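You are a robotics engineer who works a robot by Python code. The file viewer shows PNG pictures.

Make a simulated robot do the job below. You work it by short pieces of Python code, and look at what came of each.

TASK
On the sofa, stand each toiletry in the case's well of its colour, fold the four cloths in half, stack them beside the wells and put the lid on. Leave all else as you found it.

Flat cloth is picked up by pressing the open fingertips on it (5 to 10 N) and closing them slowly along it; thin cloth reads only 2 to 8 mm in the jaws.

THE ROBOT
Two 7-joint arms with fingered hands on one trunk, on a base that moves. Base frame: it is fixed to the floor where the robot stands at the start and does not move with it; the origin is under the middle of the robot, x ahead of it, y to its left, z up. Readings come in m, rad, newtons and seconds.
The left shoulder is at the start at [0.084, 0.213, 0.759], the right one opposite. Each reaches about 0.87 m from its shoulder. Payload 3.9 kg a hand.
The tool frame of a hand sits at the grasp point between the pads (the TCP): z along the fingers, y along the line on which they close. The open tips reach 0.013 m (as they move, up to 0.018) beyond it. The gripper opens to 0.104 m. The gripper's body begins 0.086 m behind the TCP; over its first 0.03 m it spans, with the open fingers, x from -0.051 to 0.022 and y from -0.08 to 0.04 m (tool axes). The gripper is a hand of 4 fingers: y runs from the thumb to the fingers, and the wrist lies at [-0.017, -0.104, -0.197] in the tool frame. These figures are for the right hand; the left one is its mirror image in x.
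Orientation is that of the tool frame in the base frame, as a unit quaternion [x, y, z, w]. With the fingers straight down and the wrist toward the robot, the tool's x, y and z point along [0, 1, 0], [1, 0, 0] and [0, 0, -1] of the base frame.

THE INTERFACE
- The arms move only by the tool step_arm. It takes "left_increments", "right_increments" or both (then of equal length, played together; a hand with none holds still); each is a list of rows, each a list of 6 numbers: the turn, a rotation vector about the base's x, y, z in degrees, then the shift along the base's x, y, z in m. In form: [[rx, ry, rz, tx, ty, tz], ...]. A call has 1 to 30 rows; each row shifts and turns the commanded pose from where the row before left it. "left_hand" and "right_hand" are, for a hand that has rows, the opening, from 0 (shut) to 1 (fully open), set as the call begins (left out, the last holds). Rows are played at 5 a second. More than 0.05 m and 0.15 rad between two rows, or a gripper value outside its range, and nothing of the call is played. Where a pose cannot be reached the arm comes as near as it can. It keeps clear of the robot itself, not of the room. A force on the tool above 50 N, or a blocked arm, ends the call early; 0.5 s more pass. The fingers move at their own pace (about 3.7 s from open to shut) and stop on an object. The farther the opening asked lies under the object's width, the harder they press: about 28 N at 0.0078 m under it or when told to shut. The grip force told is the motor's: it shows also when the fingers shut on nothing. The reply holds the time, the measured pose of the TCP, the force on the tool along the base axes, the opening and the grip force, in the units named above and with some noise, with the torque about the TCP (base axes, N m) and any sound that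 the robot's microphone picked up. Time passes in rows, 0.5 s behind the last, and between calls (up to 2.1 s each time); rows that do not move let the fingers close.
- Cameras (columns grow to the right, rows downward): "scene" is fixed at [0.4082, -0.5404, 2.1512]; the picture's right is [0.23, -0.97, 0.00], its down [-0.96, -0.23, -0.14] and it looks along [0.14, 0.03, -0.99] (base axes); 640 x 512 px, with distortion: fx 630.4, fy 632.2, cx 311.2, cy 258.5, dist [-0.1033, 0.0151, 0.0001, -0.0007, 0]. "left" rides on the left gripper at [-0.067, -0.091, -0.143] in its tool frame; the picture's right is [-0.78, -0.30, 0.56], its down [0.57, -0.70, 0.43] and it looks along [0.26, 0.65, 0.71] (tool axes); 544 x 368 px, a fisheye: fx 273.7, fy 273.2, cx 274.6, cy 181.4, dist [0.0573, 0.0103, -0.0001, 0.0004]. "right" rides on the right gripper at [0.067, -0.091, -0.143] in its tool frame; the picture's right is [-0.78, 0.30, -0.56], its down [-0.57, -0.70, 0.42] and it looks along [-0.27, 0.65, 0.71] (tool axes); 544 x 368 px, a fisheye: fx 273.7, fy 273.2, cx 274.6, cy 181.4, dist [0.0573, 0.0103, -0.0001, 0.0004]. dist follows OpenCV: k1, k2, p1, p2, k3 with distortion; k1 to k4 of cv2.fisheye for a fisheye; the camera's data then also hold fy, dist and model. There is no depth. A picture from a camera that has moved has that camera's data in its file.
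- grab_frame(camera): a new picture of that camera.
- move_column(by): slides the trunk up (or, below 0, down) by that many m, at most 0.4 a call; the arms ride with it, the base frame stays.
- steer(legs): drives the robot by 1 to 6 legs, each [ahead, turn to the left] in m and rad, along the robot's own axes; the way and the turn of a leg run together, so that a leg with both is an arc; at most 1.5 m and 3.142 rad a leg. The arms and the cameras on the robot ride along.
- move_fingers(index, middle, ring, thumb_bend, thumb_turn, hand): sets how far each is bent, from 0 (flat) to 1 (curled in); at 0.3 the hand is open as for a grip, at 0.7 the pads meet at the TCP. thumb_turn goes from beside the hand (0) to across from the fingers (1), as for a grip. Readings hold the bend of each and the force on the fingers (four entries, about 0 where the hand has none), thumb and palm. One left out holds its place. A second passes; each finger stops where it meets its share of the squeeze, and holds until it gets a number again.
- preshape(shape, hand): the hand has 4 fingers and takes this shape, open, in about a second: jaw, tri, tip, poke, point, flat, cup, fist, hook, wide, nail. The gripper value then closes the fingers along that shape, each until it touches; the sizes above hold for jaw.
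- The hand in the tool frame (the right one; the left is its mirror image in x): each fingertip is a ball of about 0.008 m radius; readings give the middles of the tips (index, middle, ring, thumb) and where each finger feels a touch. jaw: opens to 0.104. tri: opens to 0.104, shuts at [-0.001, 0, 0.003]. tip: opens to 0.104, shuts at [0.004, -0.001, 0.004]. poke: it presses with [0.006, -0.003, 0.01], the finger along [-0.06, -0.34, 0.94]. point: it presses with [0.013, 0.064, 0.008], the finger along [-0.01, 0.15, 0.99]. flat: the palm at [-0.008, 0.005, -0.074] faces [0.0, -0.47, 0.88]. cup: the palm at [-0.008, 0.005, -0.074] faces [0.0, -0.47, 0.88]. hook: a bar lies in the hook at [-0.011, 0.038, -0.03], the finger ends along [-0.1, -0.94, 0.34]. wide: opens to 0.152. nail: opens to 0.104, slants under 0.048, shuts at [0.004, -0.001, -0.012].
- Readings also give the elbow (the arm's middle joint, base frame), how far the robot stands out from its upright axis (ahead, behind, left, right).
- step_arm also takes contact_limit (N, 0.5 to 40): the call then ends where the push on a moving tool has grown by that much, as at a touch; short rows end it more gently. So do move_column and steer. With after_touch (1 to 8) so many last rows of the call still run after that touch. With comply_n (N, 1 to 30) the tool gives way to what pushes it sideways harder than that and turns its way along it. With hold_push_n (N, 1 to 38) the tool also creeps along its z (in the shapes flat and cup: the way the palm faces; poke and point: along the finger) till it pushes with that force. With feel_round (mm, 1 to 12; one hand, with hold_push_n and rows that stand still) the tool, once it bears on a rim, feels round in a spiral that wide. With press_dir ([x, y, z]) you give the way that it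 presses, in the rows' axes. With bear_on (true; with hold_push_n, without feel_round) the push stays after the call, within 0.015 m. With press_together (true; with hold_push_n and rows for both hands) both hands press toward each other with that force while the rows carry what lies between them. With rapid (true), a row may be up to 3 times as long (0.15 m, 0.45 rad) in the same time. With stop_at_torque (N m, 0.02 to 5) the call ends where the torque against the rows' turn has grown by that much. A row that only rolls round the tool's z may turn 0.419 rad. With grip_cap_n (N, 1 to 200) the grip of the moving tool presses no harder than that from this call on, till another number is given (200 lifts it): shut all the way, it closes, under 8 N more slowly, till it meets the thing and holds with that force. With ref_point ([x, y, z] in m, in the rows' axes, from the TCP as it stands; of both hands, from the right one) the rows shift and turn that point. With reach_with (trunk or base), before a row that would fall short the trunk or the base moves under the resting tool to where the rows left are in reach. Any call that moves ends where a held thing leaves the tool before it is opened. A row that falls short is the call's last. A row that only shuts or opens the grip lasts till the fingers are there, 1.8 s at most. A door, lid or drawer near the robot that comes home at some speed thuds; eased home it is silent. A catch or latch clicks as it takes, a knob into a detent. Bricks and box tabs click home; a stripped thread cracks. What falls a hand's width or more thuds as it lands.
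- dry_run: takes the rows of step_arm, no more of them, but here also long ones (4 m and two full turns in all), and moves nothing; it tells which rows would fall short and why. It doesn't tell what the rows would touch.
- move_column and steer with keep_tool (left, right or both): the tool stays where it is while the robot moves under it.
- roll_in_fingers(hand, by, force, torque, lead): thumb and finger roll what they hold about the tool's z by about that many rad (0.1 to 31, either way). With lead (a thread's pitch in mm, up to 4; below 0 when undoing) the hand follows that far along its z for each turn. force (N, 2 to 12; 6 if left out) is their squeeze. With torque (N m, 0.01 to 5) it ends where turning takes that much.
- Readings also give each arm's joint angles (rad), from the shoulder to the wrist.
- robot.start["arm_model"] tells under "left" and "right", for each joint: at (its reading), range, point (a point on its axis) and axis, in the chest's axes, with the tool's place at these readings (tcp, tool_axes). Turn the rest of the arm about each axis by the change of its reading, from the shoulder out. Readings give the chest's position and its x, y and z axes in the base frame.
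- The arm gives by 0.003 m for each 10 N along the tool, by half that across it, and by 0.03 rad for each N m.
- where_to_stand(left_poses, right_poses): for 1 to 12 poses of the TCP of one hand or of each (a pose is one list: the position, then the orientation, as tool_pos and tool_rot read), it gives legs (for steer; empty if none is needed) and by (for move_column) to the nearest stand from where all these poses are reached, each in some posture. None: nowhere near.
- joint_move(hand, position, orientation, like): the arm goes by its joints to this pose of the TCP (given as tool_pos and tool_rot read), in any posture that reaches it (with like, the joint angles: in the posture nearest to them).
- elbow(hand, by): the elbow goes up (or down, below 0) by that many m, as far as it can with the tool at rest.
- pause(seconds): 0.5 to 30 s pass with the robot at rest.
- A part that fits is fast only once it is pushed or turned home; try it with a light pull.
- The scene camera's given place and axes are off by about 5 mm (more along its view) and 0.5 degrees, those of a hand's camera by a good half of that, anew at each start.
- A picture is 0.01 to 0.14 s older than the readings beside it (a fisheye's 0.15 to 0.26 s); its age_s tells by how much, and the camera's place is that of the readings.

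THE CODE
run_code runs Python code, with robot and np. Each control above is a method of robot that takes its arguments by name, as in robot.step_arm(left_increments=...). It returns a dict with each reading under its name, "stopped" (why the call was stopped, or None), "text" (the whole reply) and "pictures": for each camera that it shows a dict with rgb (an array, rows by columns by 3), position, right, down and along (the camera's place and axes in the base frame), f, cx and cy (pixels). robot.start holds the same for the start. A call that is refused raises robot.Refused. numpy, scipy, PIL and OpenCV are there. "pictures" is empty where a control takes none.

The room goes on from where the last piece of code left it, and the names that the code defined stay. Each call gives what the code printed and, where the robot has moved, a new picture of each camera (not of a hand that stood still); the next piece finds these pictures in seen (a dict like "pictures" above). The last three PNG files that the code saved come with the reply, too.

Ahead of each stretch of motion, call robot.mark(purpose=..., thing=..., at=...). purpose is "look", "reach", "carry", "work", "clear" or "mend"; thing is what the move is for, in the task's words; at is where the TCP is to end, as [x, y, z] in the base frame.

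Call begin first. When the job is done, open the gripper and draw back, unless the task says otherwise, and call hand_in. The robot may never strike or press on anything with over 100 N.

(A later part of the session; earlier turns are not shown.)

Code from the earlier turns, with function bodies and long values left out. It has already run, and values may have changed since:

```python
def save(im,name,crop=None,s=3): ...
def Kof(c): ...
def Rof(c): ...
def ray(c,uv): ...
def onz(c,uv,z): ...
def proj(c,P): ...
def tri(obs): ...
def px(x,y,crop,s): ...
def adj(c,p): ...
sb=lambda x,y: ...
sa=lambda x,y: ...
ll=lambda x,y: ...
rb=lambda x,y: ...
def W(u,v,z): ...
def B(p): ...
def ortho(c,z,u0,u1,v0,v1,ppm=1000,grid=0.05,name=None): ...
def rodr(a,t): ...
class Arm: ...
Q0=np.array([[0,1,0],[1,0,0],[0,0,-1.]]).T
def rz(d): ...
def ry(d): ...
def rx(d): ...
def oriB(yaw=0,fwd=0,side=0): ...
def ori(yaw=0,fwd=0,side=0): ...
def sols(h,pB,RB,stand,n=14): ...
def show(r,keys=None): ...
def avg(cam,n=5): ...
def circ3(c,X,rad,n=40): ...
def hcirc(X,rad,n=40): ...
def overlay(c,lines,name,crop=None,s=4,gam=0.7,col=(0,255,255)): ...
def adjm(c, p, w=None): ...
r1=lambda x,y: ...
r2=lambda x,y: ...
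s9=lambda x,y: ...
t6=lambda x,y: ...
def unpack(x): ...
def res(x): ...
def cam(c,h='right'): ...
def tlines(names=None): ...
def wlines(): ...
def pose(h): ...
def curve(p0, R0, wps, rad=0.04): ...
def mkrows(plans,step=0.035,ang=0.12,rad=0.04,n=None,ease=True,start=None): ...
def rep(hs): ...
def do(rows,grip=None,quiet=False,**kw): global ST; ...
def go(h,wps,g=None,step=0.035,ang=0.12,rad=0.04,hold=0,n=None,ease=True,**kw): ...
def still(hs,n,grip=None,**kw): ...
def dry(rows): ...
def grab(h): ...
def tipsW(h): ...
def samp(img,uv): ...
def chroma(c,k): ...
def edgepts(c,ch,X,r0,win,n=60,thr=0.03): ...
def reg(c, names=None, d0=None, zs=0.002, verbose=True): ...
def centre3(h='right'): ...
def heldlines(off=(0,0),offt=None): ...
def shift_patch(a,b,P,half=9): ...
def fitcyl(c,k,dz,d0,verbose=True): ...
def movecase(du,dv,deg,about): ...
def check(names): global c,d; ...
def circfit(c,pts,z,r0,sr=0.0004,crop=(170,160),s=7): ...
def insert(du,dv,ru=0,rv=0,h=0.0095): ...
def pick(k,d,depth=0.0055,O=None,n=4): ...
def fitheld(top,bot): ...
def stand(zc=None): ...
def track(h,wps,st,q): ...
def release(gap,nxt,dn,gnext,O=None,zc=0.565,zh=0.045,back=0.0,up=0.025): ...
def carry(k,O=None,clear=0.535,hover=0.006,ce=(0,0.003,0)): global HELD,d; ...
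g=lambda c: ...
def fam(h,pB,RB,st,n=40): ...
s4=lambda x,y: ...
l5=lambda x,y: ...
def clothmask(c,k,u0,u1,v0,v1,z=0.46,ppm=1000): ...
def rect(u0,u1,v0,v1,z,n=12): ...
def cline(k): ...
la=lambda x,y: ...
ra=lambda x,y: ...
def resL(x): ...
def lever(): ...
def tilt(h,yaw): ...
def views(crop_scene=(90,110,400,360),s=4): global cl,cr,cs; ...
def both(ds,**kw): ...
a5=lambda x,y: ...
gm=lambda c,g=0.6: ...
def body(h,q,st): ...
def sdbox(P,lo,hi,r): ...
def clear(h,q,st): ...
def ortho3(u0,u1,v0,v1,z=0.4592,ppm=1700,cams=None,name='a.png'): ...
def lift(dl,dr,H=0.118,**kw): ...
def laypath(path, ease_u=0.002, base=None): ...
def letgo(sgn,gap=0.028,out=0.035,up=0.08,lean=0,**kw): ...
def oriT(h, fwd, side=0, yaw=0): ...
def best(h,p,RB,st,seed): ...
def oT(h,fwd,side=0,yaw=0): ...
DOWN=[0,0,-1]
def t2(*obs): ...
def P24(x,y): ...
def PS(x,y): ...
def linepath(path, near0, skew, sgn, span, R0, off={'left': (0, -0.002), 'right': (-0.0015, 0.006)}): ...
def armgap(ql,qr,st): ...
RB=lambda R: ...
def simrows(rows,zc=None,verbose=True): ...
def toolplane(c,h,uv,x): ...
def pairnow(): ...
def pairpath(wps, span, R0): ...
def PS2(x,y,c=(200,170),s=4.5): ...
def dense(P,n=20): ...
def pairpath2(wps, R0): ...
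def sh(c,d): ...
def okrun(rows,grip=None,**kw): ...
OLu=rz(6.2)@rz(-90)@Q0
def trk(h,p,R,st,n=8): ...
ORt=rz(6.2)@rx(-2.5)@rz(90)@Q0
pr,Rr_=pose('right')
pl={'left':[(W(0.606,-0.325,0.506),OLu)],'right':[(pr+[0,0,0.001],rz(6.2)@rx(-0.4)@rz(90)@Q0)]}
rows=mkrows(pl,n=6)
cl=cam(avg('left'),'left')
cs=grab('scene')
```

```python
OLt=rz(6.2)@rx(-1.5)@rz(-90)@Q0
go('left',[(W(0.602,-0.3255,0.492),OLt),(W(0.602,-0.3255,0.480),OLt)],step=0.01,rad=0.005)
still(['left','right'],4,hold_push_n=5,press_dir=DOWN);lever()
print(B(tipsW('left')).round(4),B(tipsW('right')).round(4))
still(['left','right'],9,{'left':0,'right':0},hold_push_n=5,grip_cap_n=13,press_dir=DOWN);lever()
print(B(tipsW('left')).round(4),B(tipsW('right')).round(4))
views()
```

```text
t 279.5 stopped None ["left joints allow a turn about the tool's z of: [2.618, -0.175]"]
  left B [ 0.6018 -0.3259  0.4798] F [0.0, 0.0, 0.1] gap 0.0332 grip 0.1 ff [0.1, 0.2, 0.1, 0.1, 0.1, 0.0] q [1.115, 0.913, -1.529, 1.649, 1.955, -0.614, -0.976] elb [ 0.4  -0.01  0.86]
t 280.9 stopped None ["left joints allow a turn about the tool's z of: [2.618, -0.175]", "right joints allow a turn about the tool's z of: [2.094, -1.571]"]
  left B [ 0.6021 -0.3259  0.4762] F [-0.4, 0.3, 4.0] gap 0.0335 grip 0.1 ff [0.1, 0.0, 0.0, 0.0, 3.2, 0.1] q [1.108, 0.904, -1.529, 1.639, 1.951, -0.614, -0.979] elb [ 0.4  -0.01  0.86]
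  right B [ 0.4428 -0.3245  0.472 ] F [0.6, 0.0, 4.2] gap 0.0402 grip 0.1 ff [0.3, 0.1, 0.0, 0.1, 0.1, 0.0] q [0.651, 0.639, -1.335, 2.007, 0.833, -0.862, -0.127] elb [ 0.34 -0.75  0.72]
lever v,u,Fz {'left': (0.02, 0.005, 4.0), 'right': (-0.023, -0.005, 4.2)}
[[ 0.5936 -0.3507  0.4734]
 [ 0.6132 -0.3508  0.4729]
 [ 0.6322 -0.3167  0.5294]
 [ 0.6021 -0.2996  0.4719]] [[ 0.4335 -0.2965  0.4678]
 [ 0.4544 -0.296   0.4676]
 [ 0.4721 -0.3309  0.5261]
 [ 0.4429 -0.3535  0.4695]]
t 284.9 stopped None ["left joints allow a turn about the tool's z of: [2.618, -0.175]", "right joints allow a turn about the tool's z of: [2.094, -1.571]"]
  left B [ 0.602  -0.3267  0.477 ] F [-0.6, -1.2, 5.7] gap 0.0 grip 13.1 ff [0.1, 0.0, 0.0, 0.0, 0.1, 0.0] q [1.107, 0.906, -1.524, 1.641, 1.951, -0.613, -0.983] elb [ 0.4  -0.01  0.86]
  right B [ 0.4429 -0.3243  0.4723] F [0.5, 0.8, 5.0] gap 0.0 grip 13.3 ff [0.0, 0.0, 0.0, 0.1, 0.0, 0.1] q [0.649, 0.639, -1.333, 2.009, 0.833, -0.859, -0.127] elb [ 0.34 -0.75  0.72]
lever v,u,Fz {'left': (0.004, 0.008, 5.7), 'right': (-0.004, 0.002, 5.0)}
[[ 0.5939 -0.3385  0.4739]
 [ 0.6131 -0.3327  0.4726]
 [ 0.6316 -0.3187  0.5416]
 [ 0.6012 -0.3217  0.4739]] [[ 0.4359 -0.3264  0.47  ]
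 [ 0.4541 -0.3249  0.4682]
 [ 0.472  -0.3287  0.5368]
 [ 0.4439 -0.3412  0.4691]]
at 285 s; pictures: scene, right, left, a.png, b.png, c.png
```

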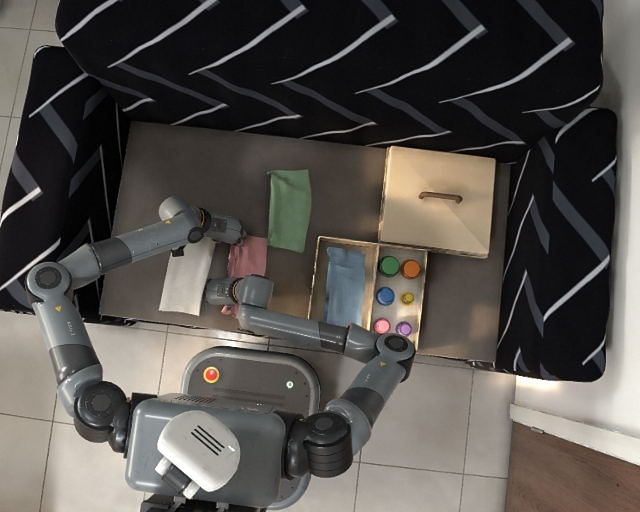

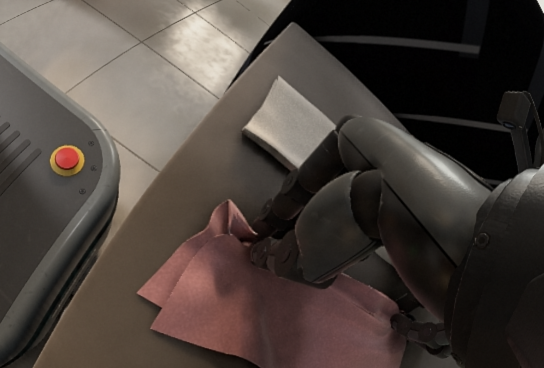

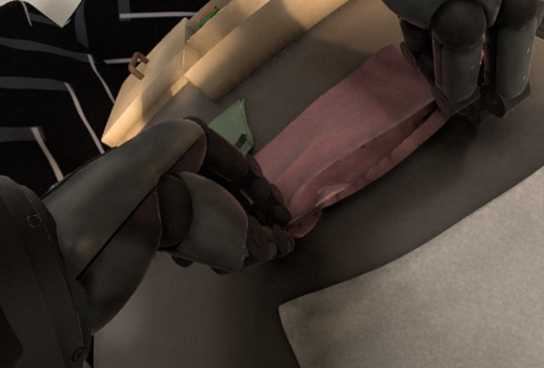

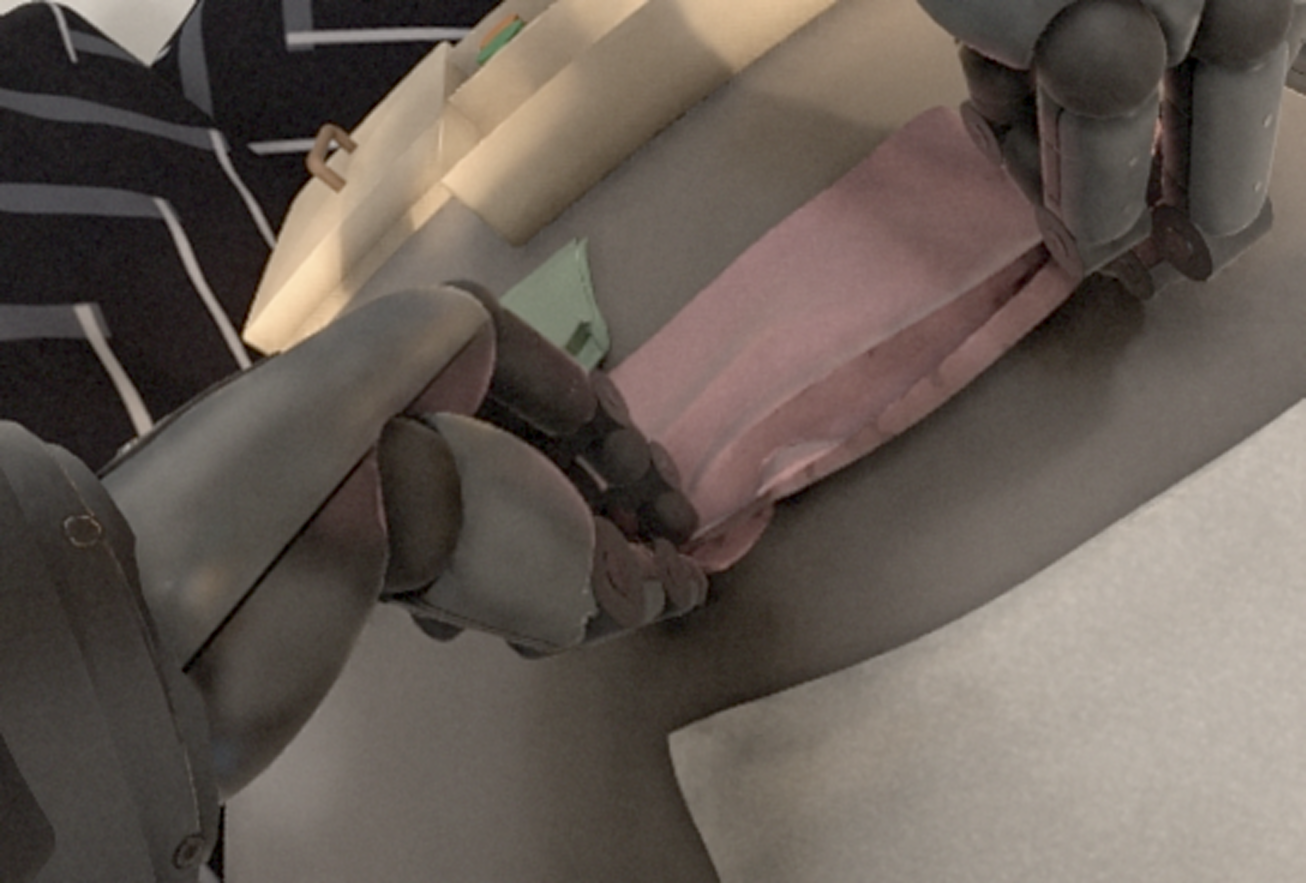

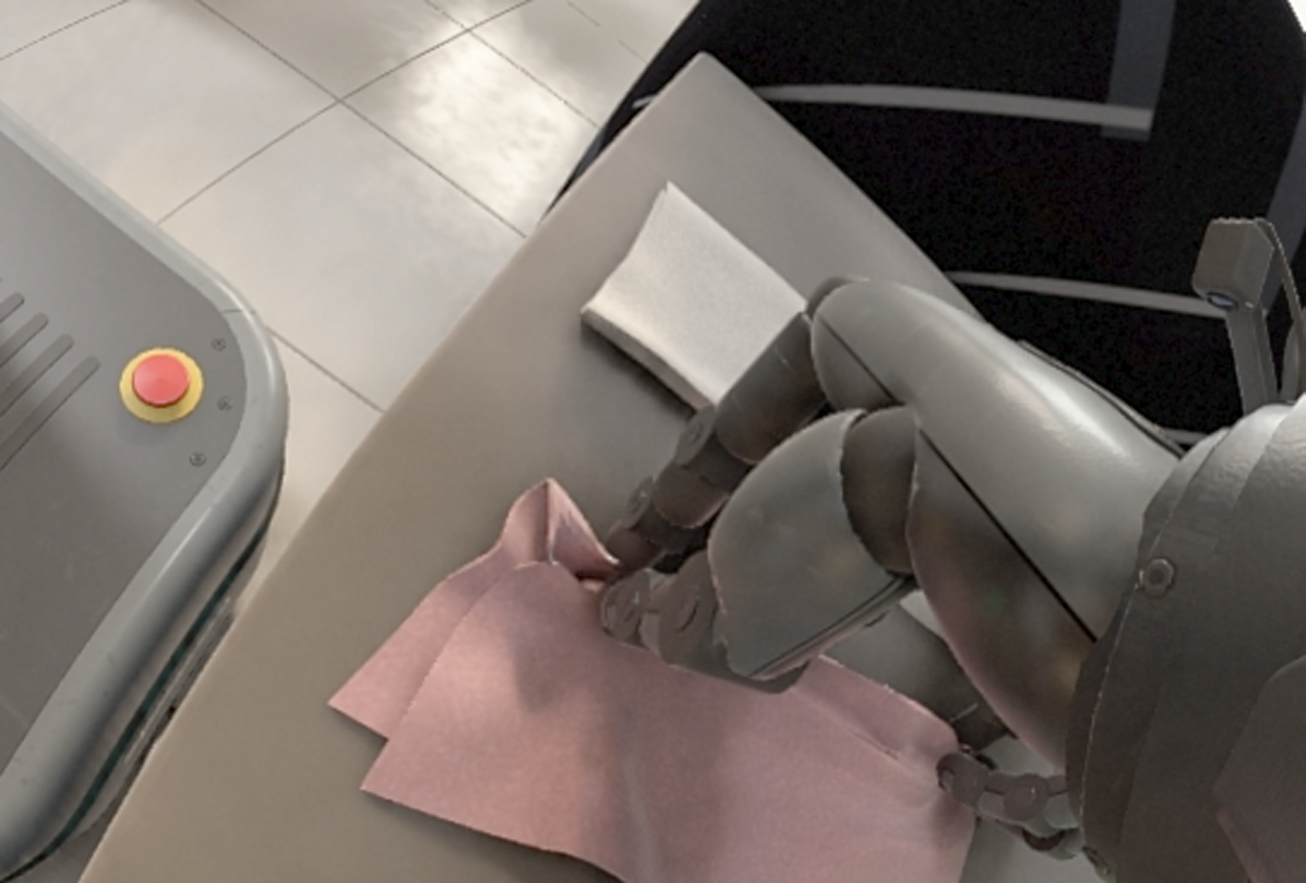

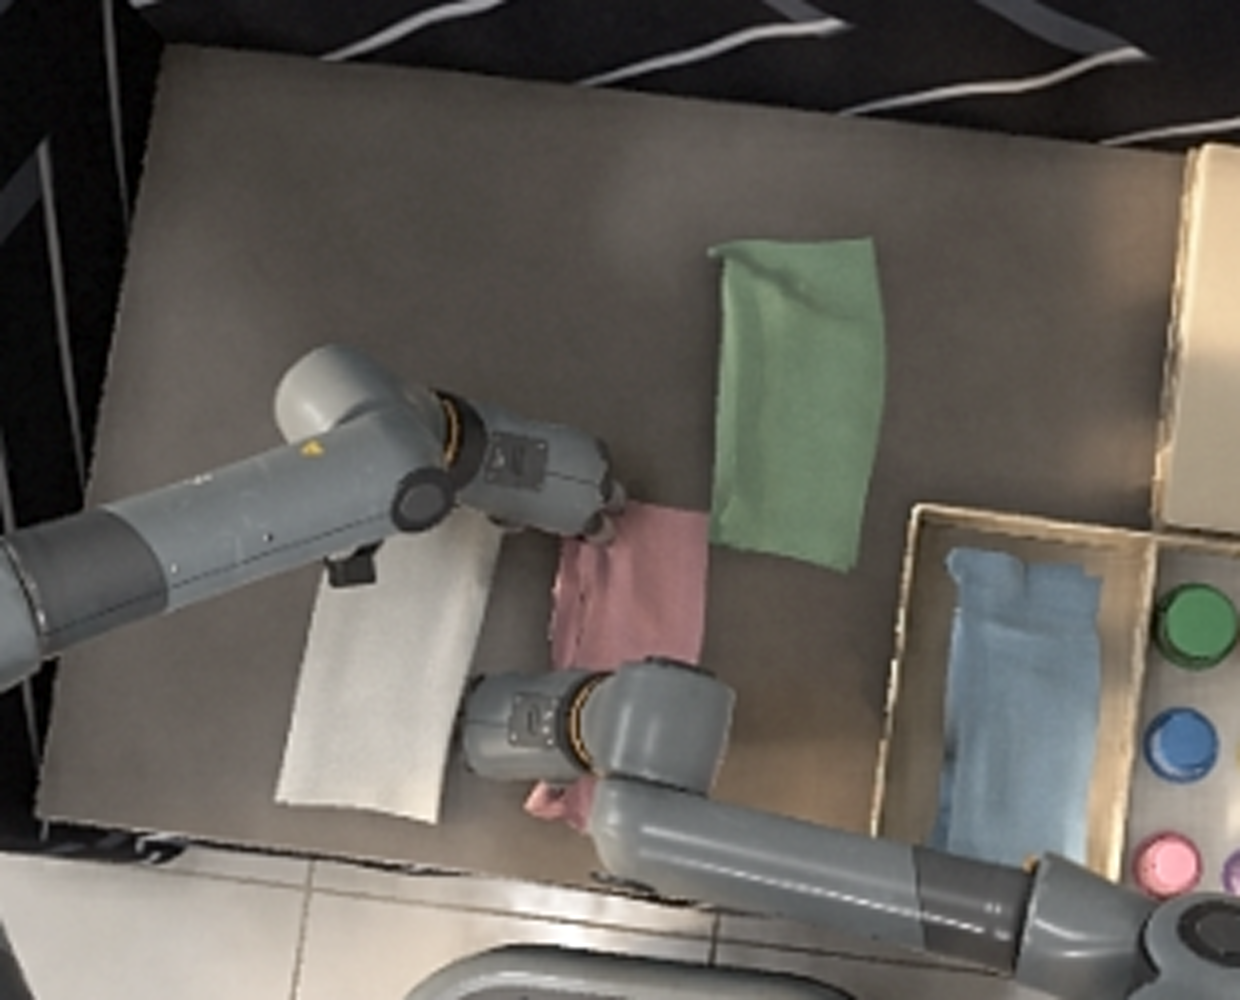

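```python
robot.mark(purpose="carry",thing="pink cloth",at=list(map(float,W(0.43,-0.66,0.515))))
both([(0,0,0.003),(0,0,0.006),(0,-0.001,0.009),(0,-0.002,0.011),(0,-0.002,0.008)])
print(B(tipsW('left')).round(4),B(tipsW('right')).round(4))
views()
```

```text
t 286.4 stopped None ["left joints allow a turn about the tool's z of: [2.618, -0.175]", "right joints allow a turn about the tool's z of: [2.269, -1.571]"]
  left B [ 0.6015 -0.331   0.5114] F [-1.0, -0.2, 0.3] gap 0.0 grip 12.8 ff [0.0, 0.0, 0.0, 0.1, 0.0, 0.1] q [1.155, 0.96, -1.513, 1.726, 1.934, -0.637, -0.901] elb [ 0.4  -0.    0.88]
  right B [ 0.4429 -0.3303  0.5066] F [1.1, 0.2, -0.9] gap 0.0 grip 13.1 ff [0.0, 0.0, 0.1, 0.1, 0.1, 0.0] q [0.677, 0.689, -1.293, 2.105, 0.871, -0.918, -0.096] elb [ 0.35 -0.76  0.74]
[[ 0.5934 -0.3422  0.5085]
 [ 0.6125 -0.337   0.507 ]
 [ 0.6312 -0.323   0.5759]
 [ 0.5996 -0.3265  0.5083]] [[ 0.4359 -0.3324  0.5043]
 [ 0.4541 -0.3309  0.5025]
 [ 0.4722 -0.3346  0.571 ]
 [ 0.444  -0.3471  0.5035]]
at 288 s; pictures: scene, right, left, a.png, b.png, c.png
```

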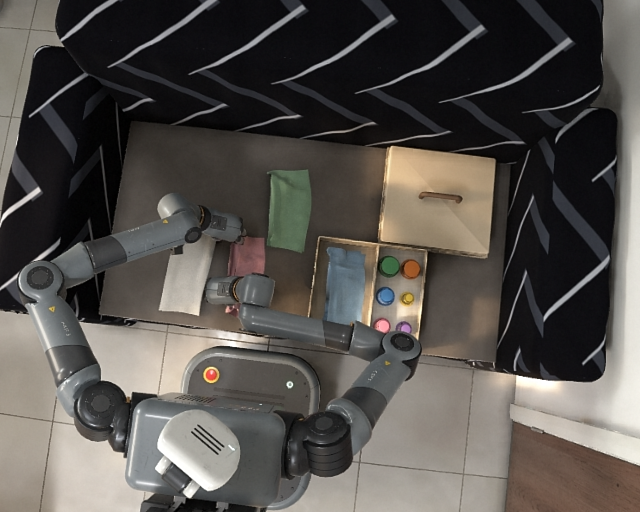

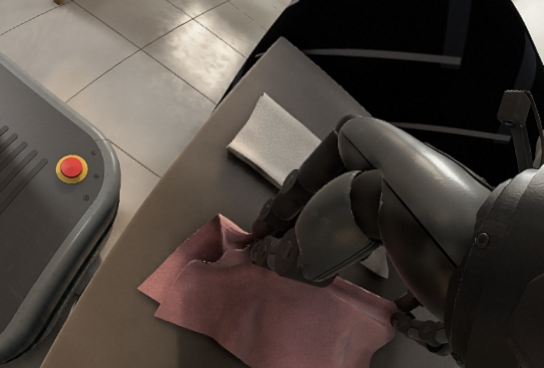

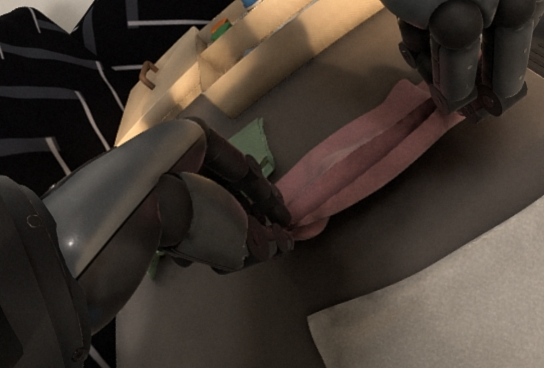

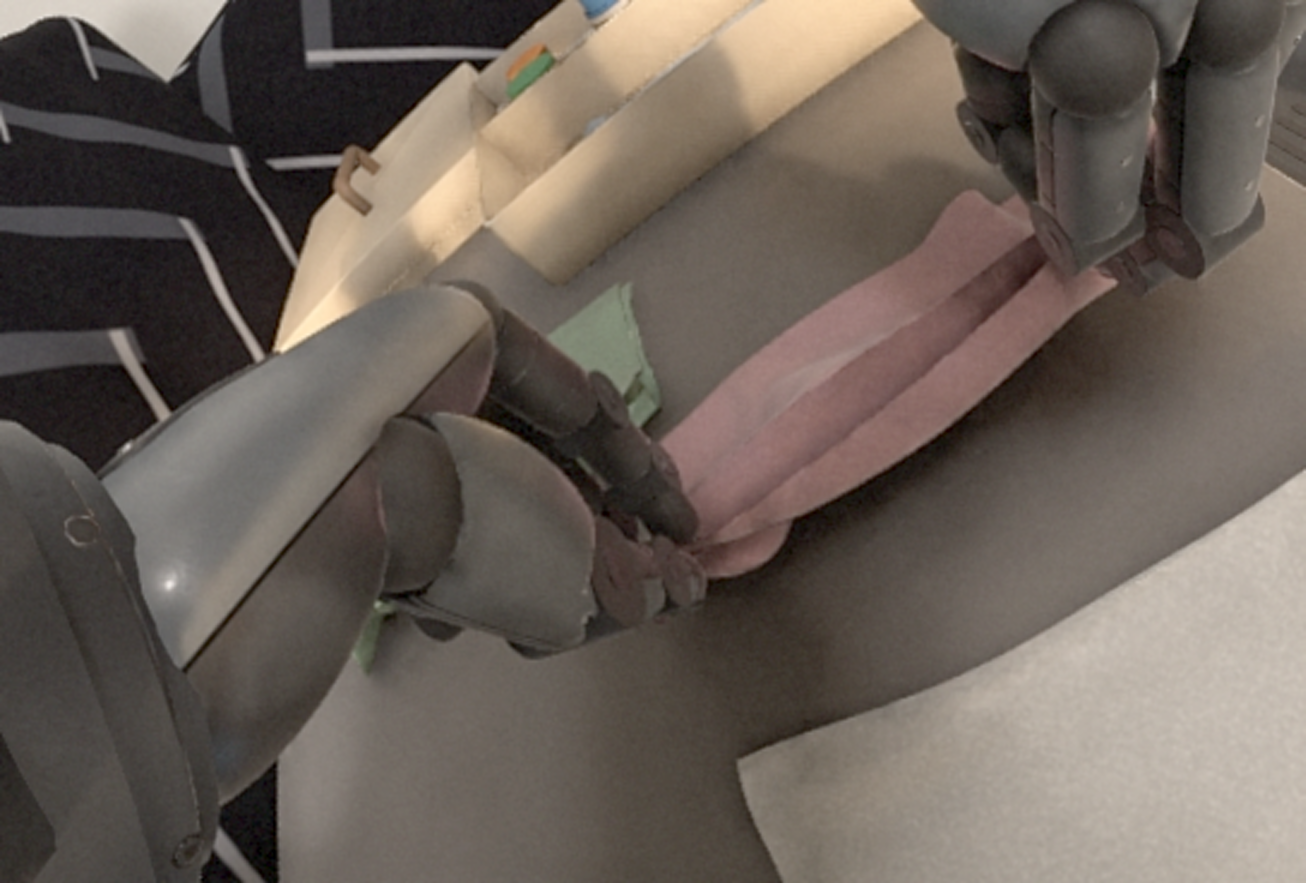

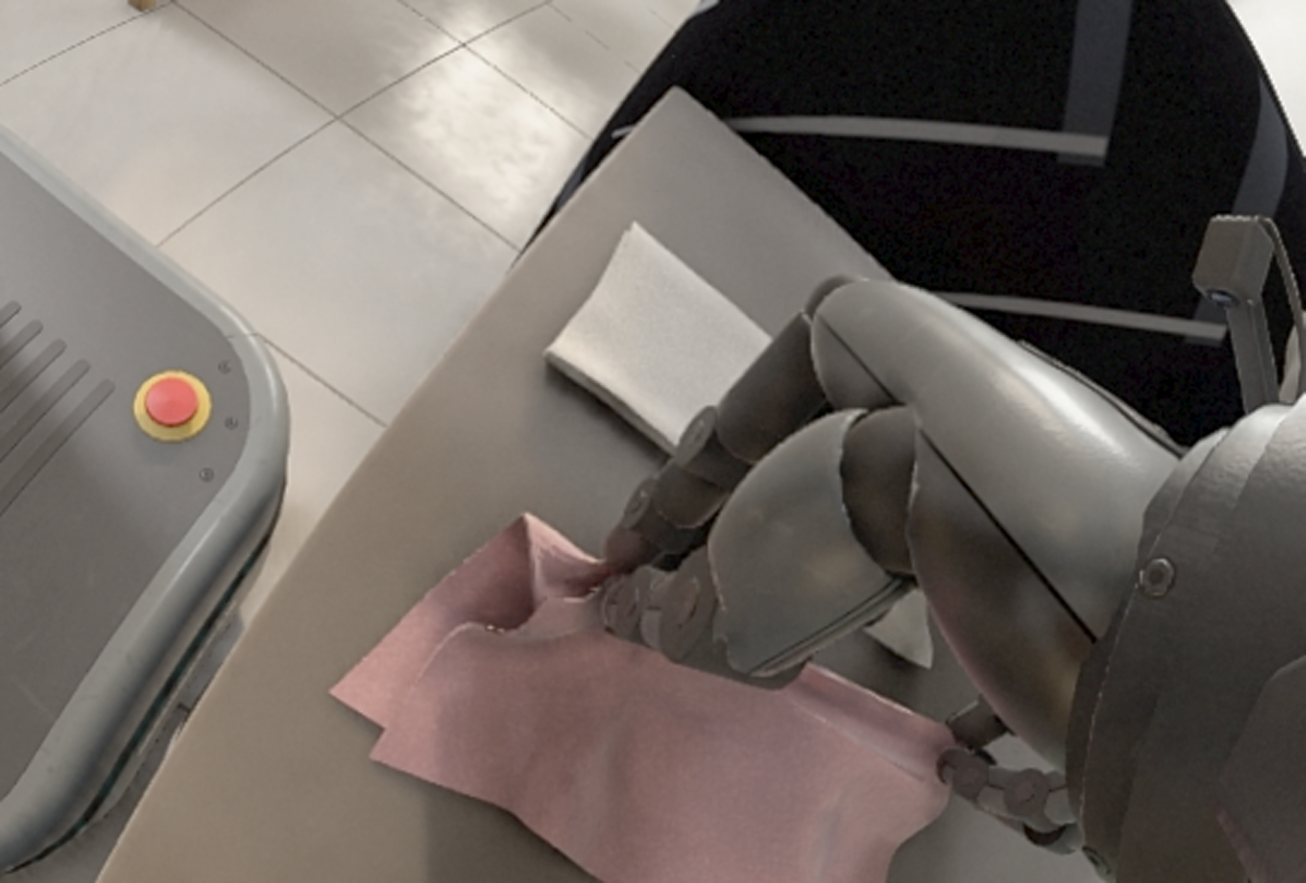

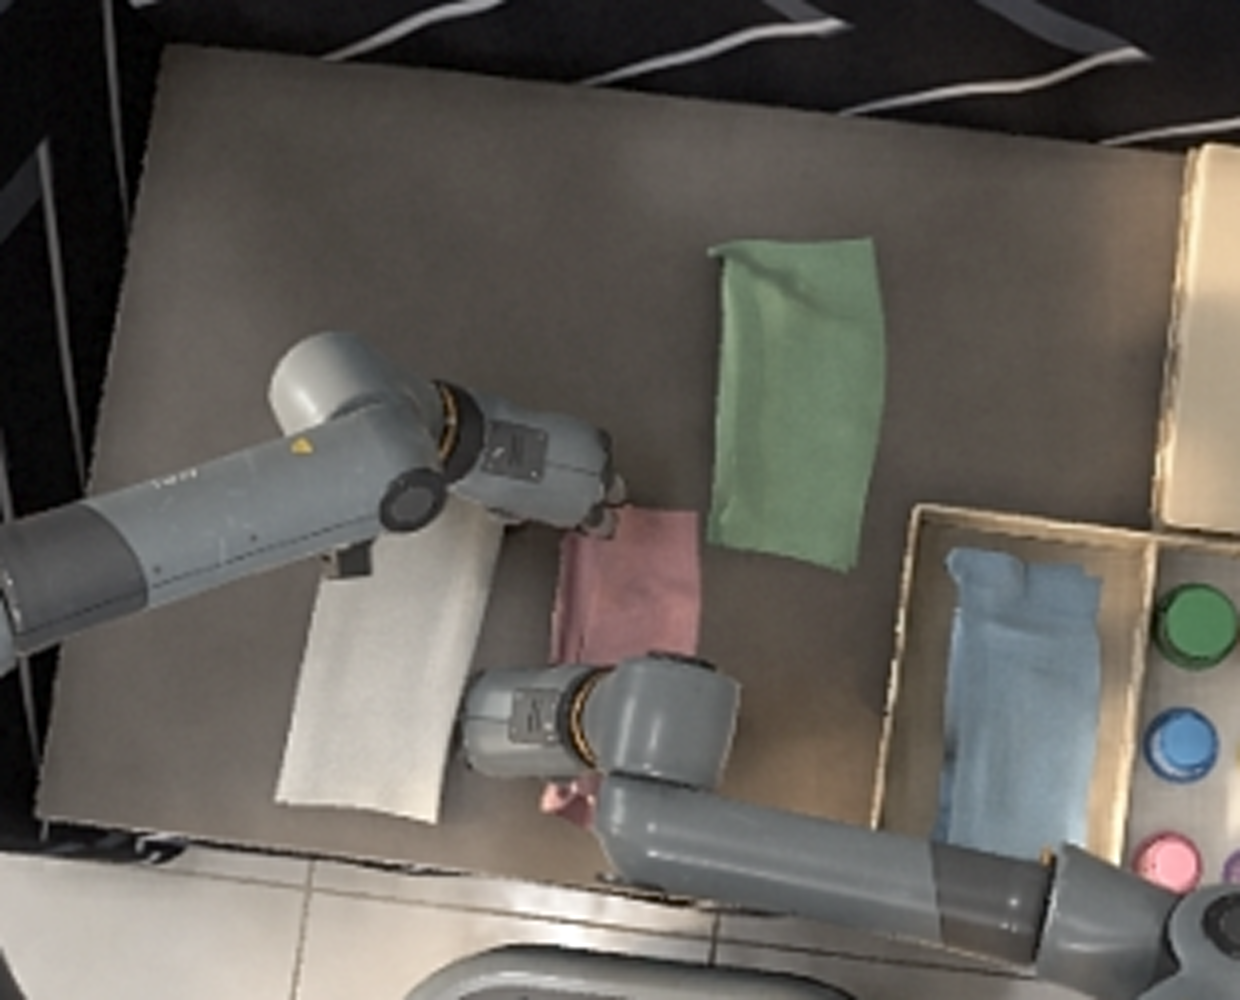

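```python
OFF={'left':np.array([-0.002,-0.001,0.004]),'right':np.array([0.001,0.004,0.001])}
m,sk,sp_p=pairnow();print(m,sk,sp_p)
R0p={'left':rz(-90)@Q0,'right':rz(90)@Q0}
pl=pairpath2([(m[0],-0.355,0.565,sp_p-0.001,0,-1,0,0,1),(0.53,-0.42,0.625,sp_p-0.001,0,-4,0,0),(0.53,-0.50,0.628,sp_p-0.0015,0,-6,0,0)],R0p)
rows=mkrows(pl,step=0.022,ang=0.07,rad=0.03);print(len(rows['left']));simrows(rows)
okrun(rows)
views((170,160,430,370),4.5)
```

```text
[ 0.5227 -0.3321  0.5065] 1.5149825034772477 0.16161531039123478
12
max err 0.0002 left clr (0.085, 'fore') right clr (0.191, 'upper') gap ((0.078, ('hand', 'hand')), 11) q end [ 1.49  0.66 -1.52  1.68  1.82 -0.7  -0.41] [ 0.64  1.34 -0.85  2.43  1.67 -0.97 -0.46]
t 290.7 stopped None ["left joints allow a turn about the tool's z of: [1.571, -0.175]", "right joints allow a turn about the tool's z of: [0.175, -1.396]"]
  left B [ 0.6084 -0.5006  0.6318] F [-0.9, -0.2, 0.6] gap 0.0 grip 13.2 ff [0.0, 0.0, 0.0, 0.0, 0.0, 0.1] q [1.497, 0.658, -1.52, 1.674, 1.845, -0.703, -0.422] elb [ 0.45 -0.11  0.93]
  right B [ 0.4513 -0.496   0.6291] F [0.5, 0.3, -0.7] gap 0.0 grip 12.7 ff [0.1, 0.1, 0.0, 0.0, 0.0, 0.0] q [0.639, 1.333, -0.836, 2.429, 1.676, -0.976, -0.459] elb [ 0.28 -0.88  0.87]
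at 291 s; pictures: scene, right, left, a.png, b.png, c.png
```

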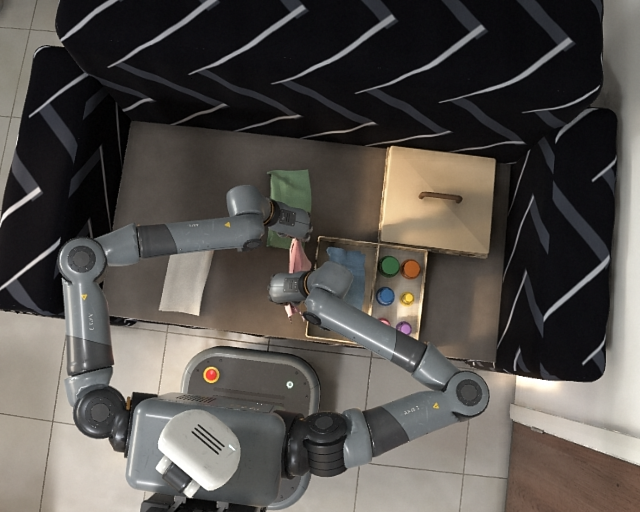

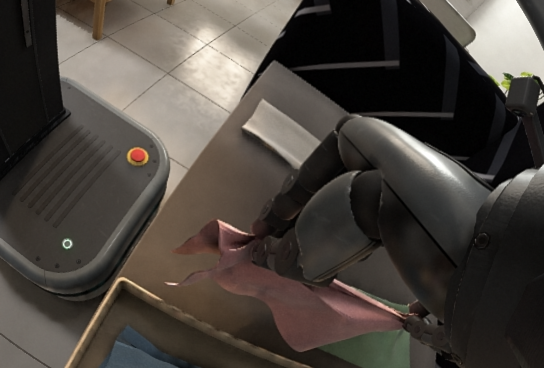

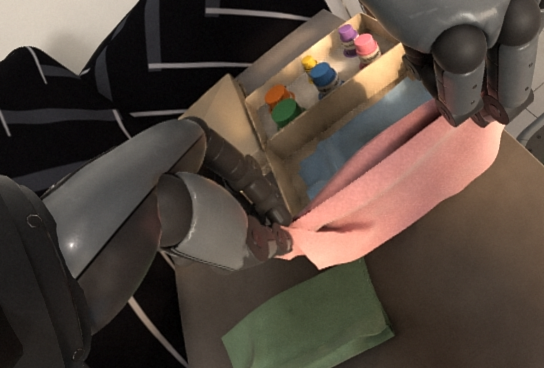

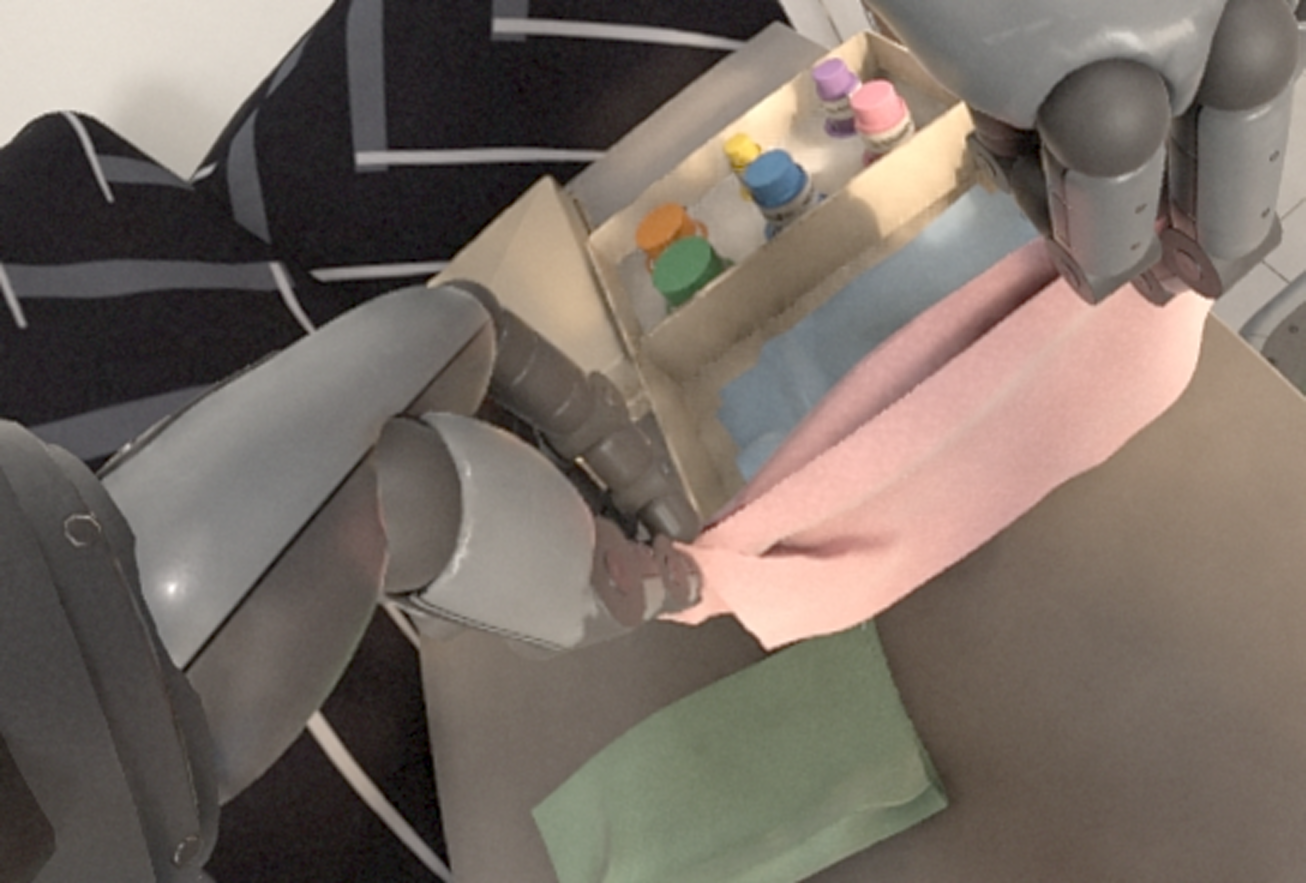

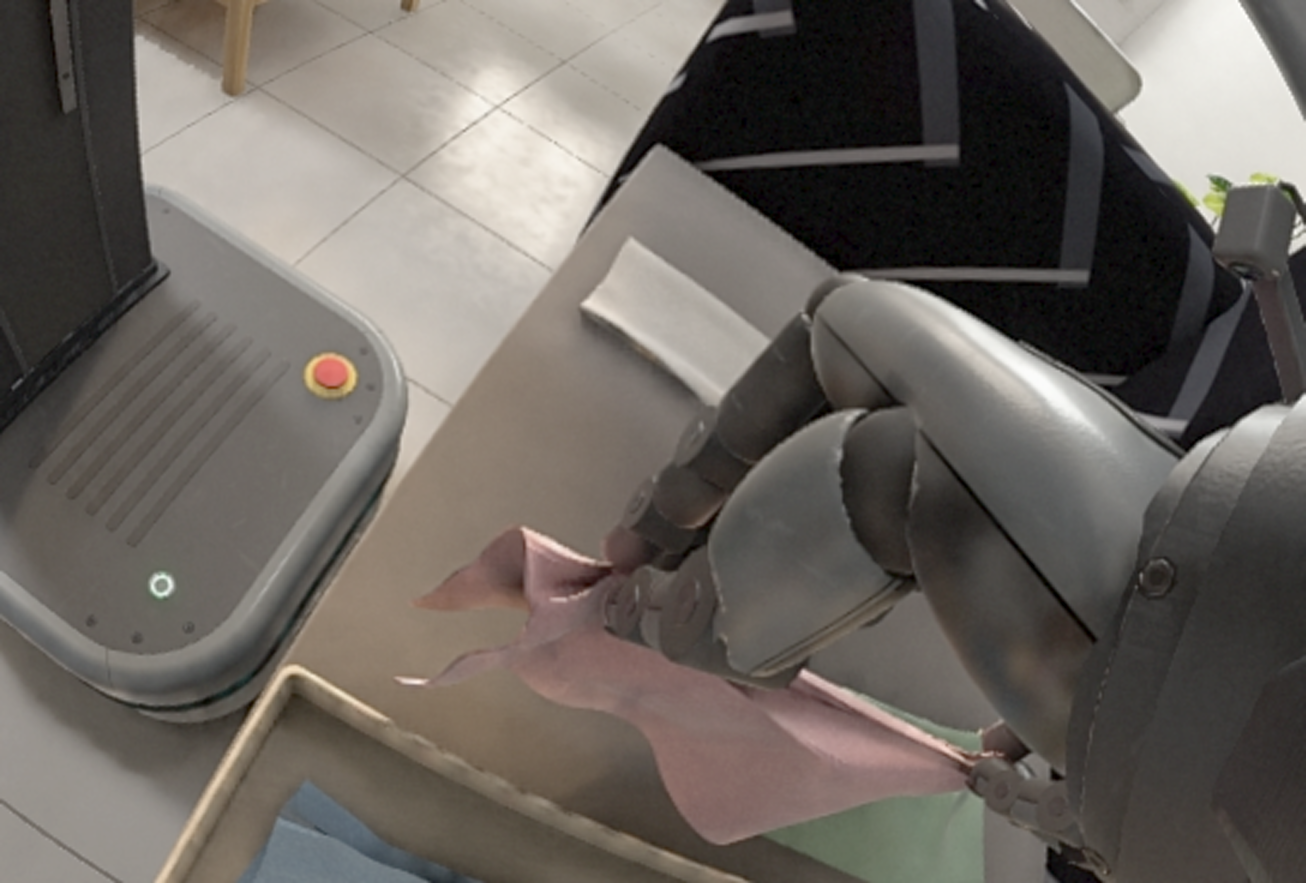

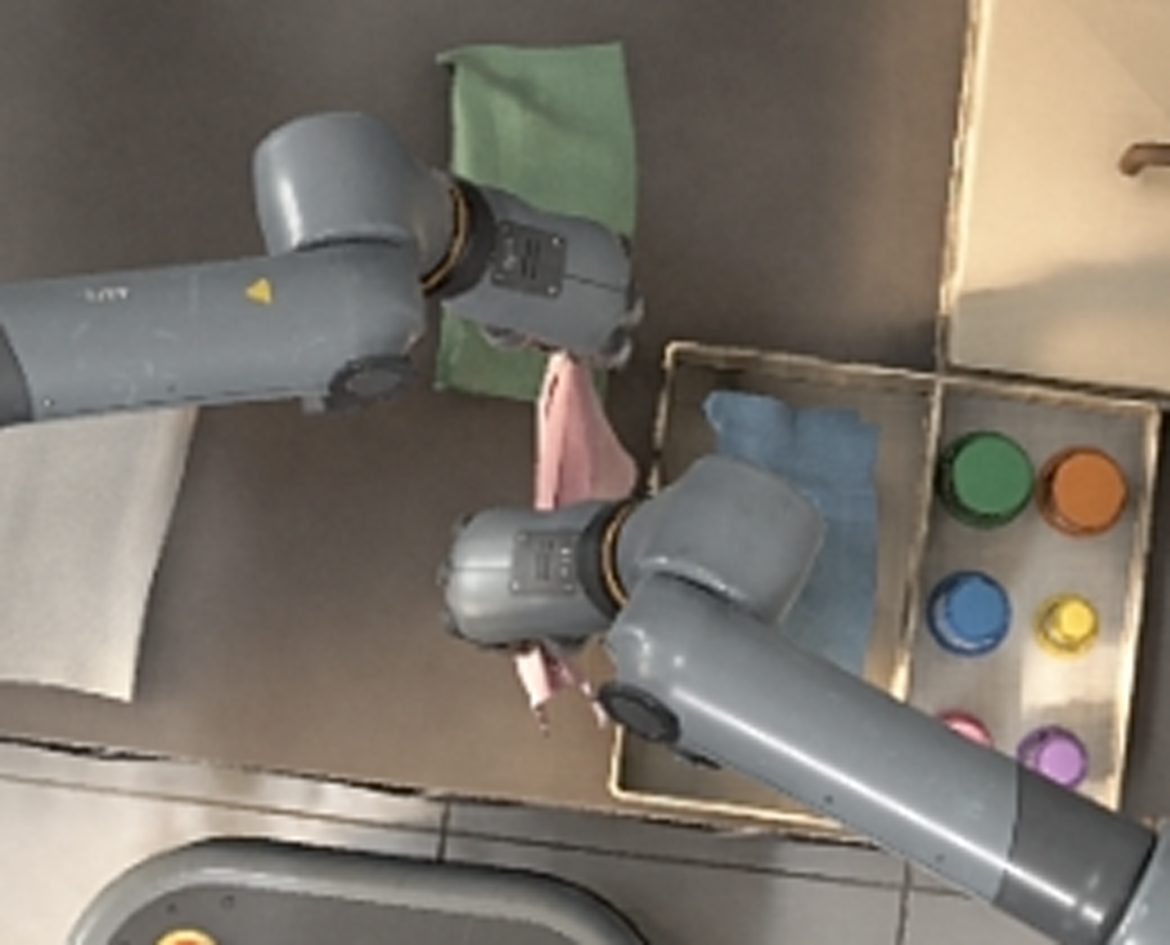

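```python
OFF={'left':np.array([-0.0035,-0.001,0.005]),'right':np.array([0.0025,0.005,0.003])}
m,sk,sp_p=pairnow();print(m,sk,sp_p)
pl=pairpath2([(0.528,-0.58,0.63,sp_p-0.0015,0,-6,-16,0),(0.518,-0.655,0.625,sp_p-0.0035,-2,-5,-30,0)],R0p)
rows=mkrows(pl,step=0.022,ang=0.08,rad=0.03);print(len(rows['left']));simrows(rows)
okrun(rows)
cl=cam(avg('left'),'left');cr=cam(avg('right'),'right');cs=cam(avg('scene'),'scene')
overlay(cl,[],'a.png',None,2.4,0.6);overlay(cr,[],'b.png',None,2.4,0.6);overlay(cs,[],'c.png',(200,170,460,380),4.5,0.8)
```

```text
[ 0.5303 -0.5003  0.6264] 0.49312426724984554 0.163130191723519
9
max err 0.0002 left clr (0.182, 'upper') right clr (0.195, 'upper') gap ((0.078, ('hand', 'hand')), 4) q end [ 1.52 -0.06 -1.25  0.76  2.03 -1.16 -1.16] [ 0.4   1.83 -0.64  2.35  2.21 -0.91 -1.08]
t 293.6 stopped None ["left joints allow a turn about the tool's z of: [0.0, -0.698]", "right joints allow a turn about the tool's z of: [0.349, -2.793]"]
  left B [ 0.5944 -0.656   0.6303] F [-0.6, 0.0, 0.3] gap 0.0 grip 12.8 ff [0.0, 0.0, 0.0, 0.0, 0.0, 0.0] q [1.508, -0.056, -1.236, 0.78, 2.002, -1.154, -1.152] elb [ 0.43 -0.3   0.88]
  right B [ 0.4405 -0.6498  0.628 ] F [0.3, 0.1, -0.7] gap 0.0 grip 13.6 ff [0.0, 0.0, 0.1, 0.0, 0.1, 0.0] q [0.386, 1.822, -0.63, 2.351, 2.206, -0.911, -1.079] elb [ 0.2  -0.9   0.98]
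at 294 s; pictures: scene, right, left, a.png, b.png, c.png
```

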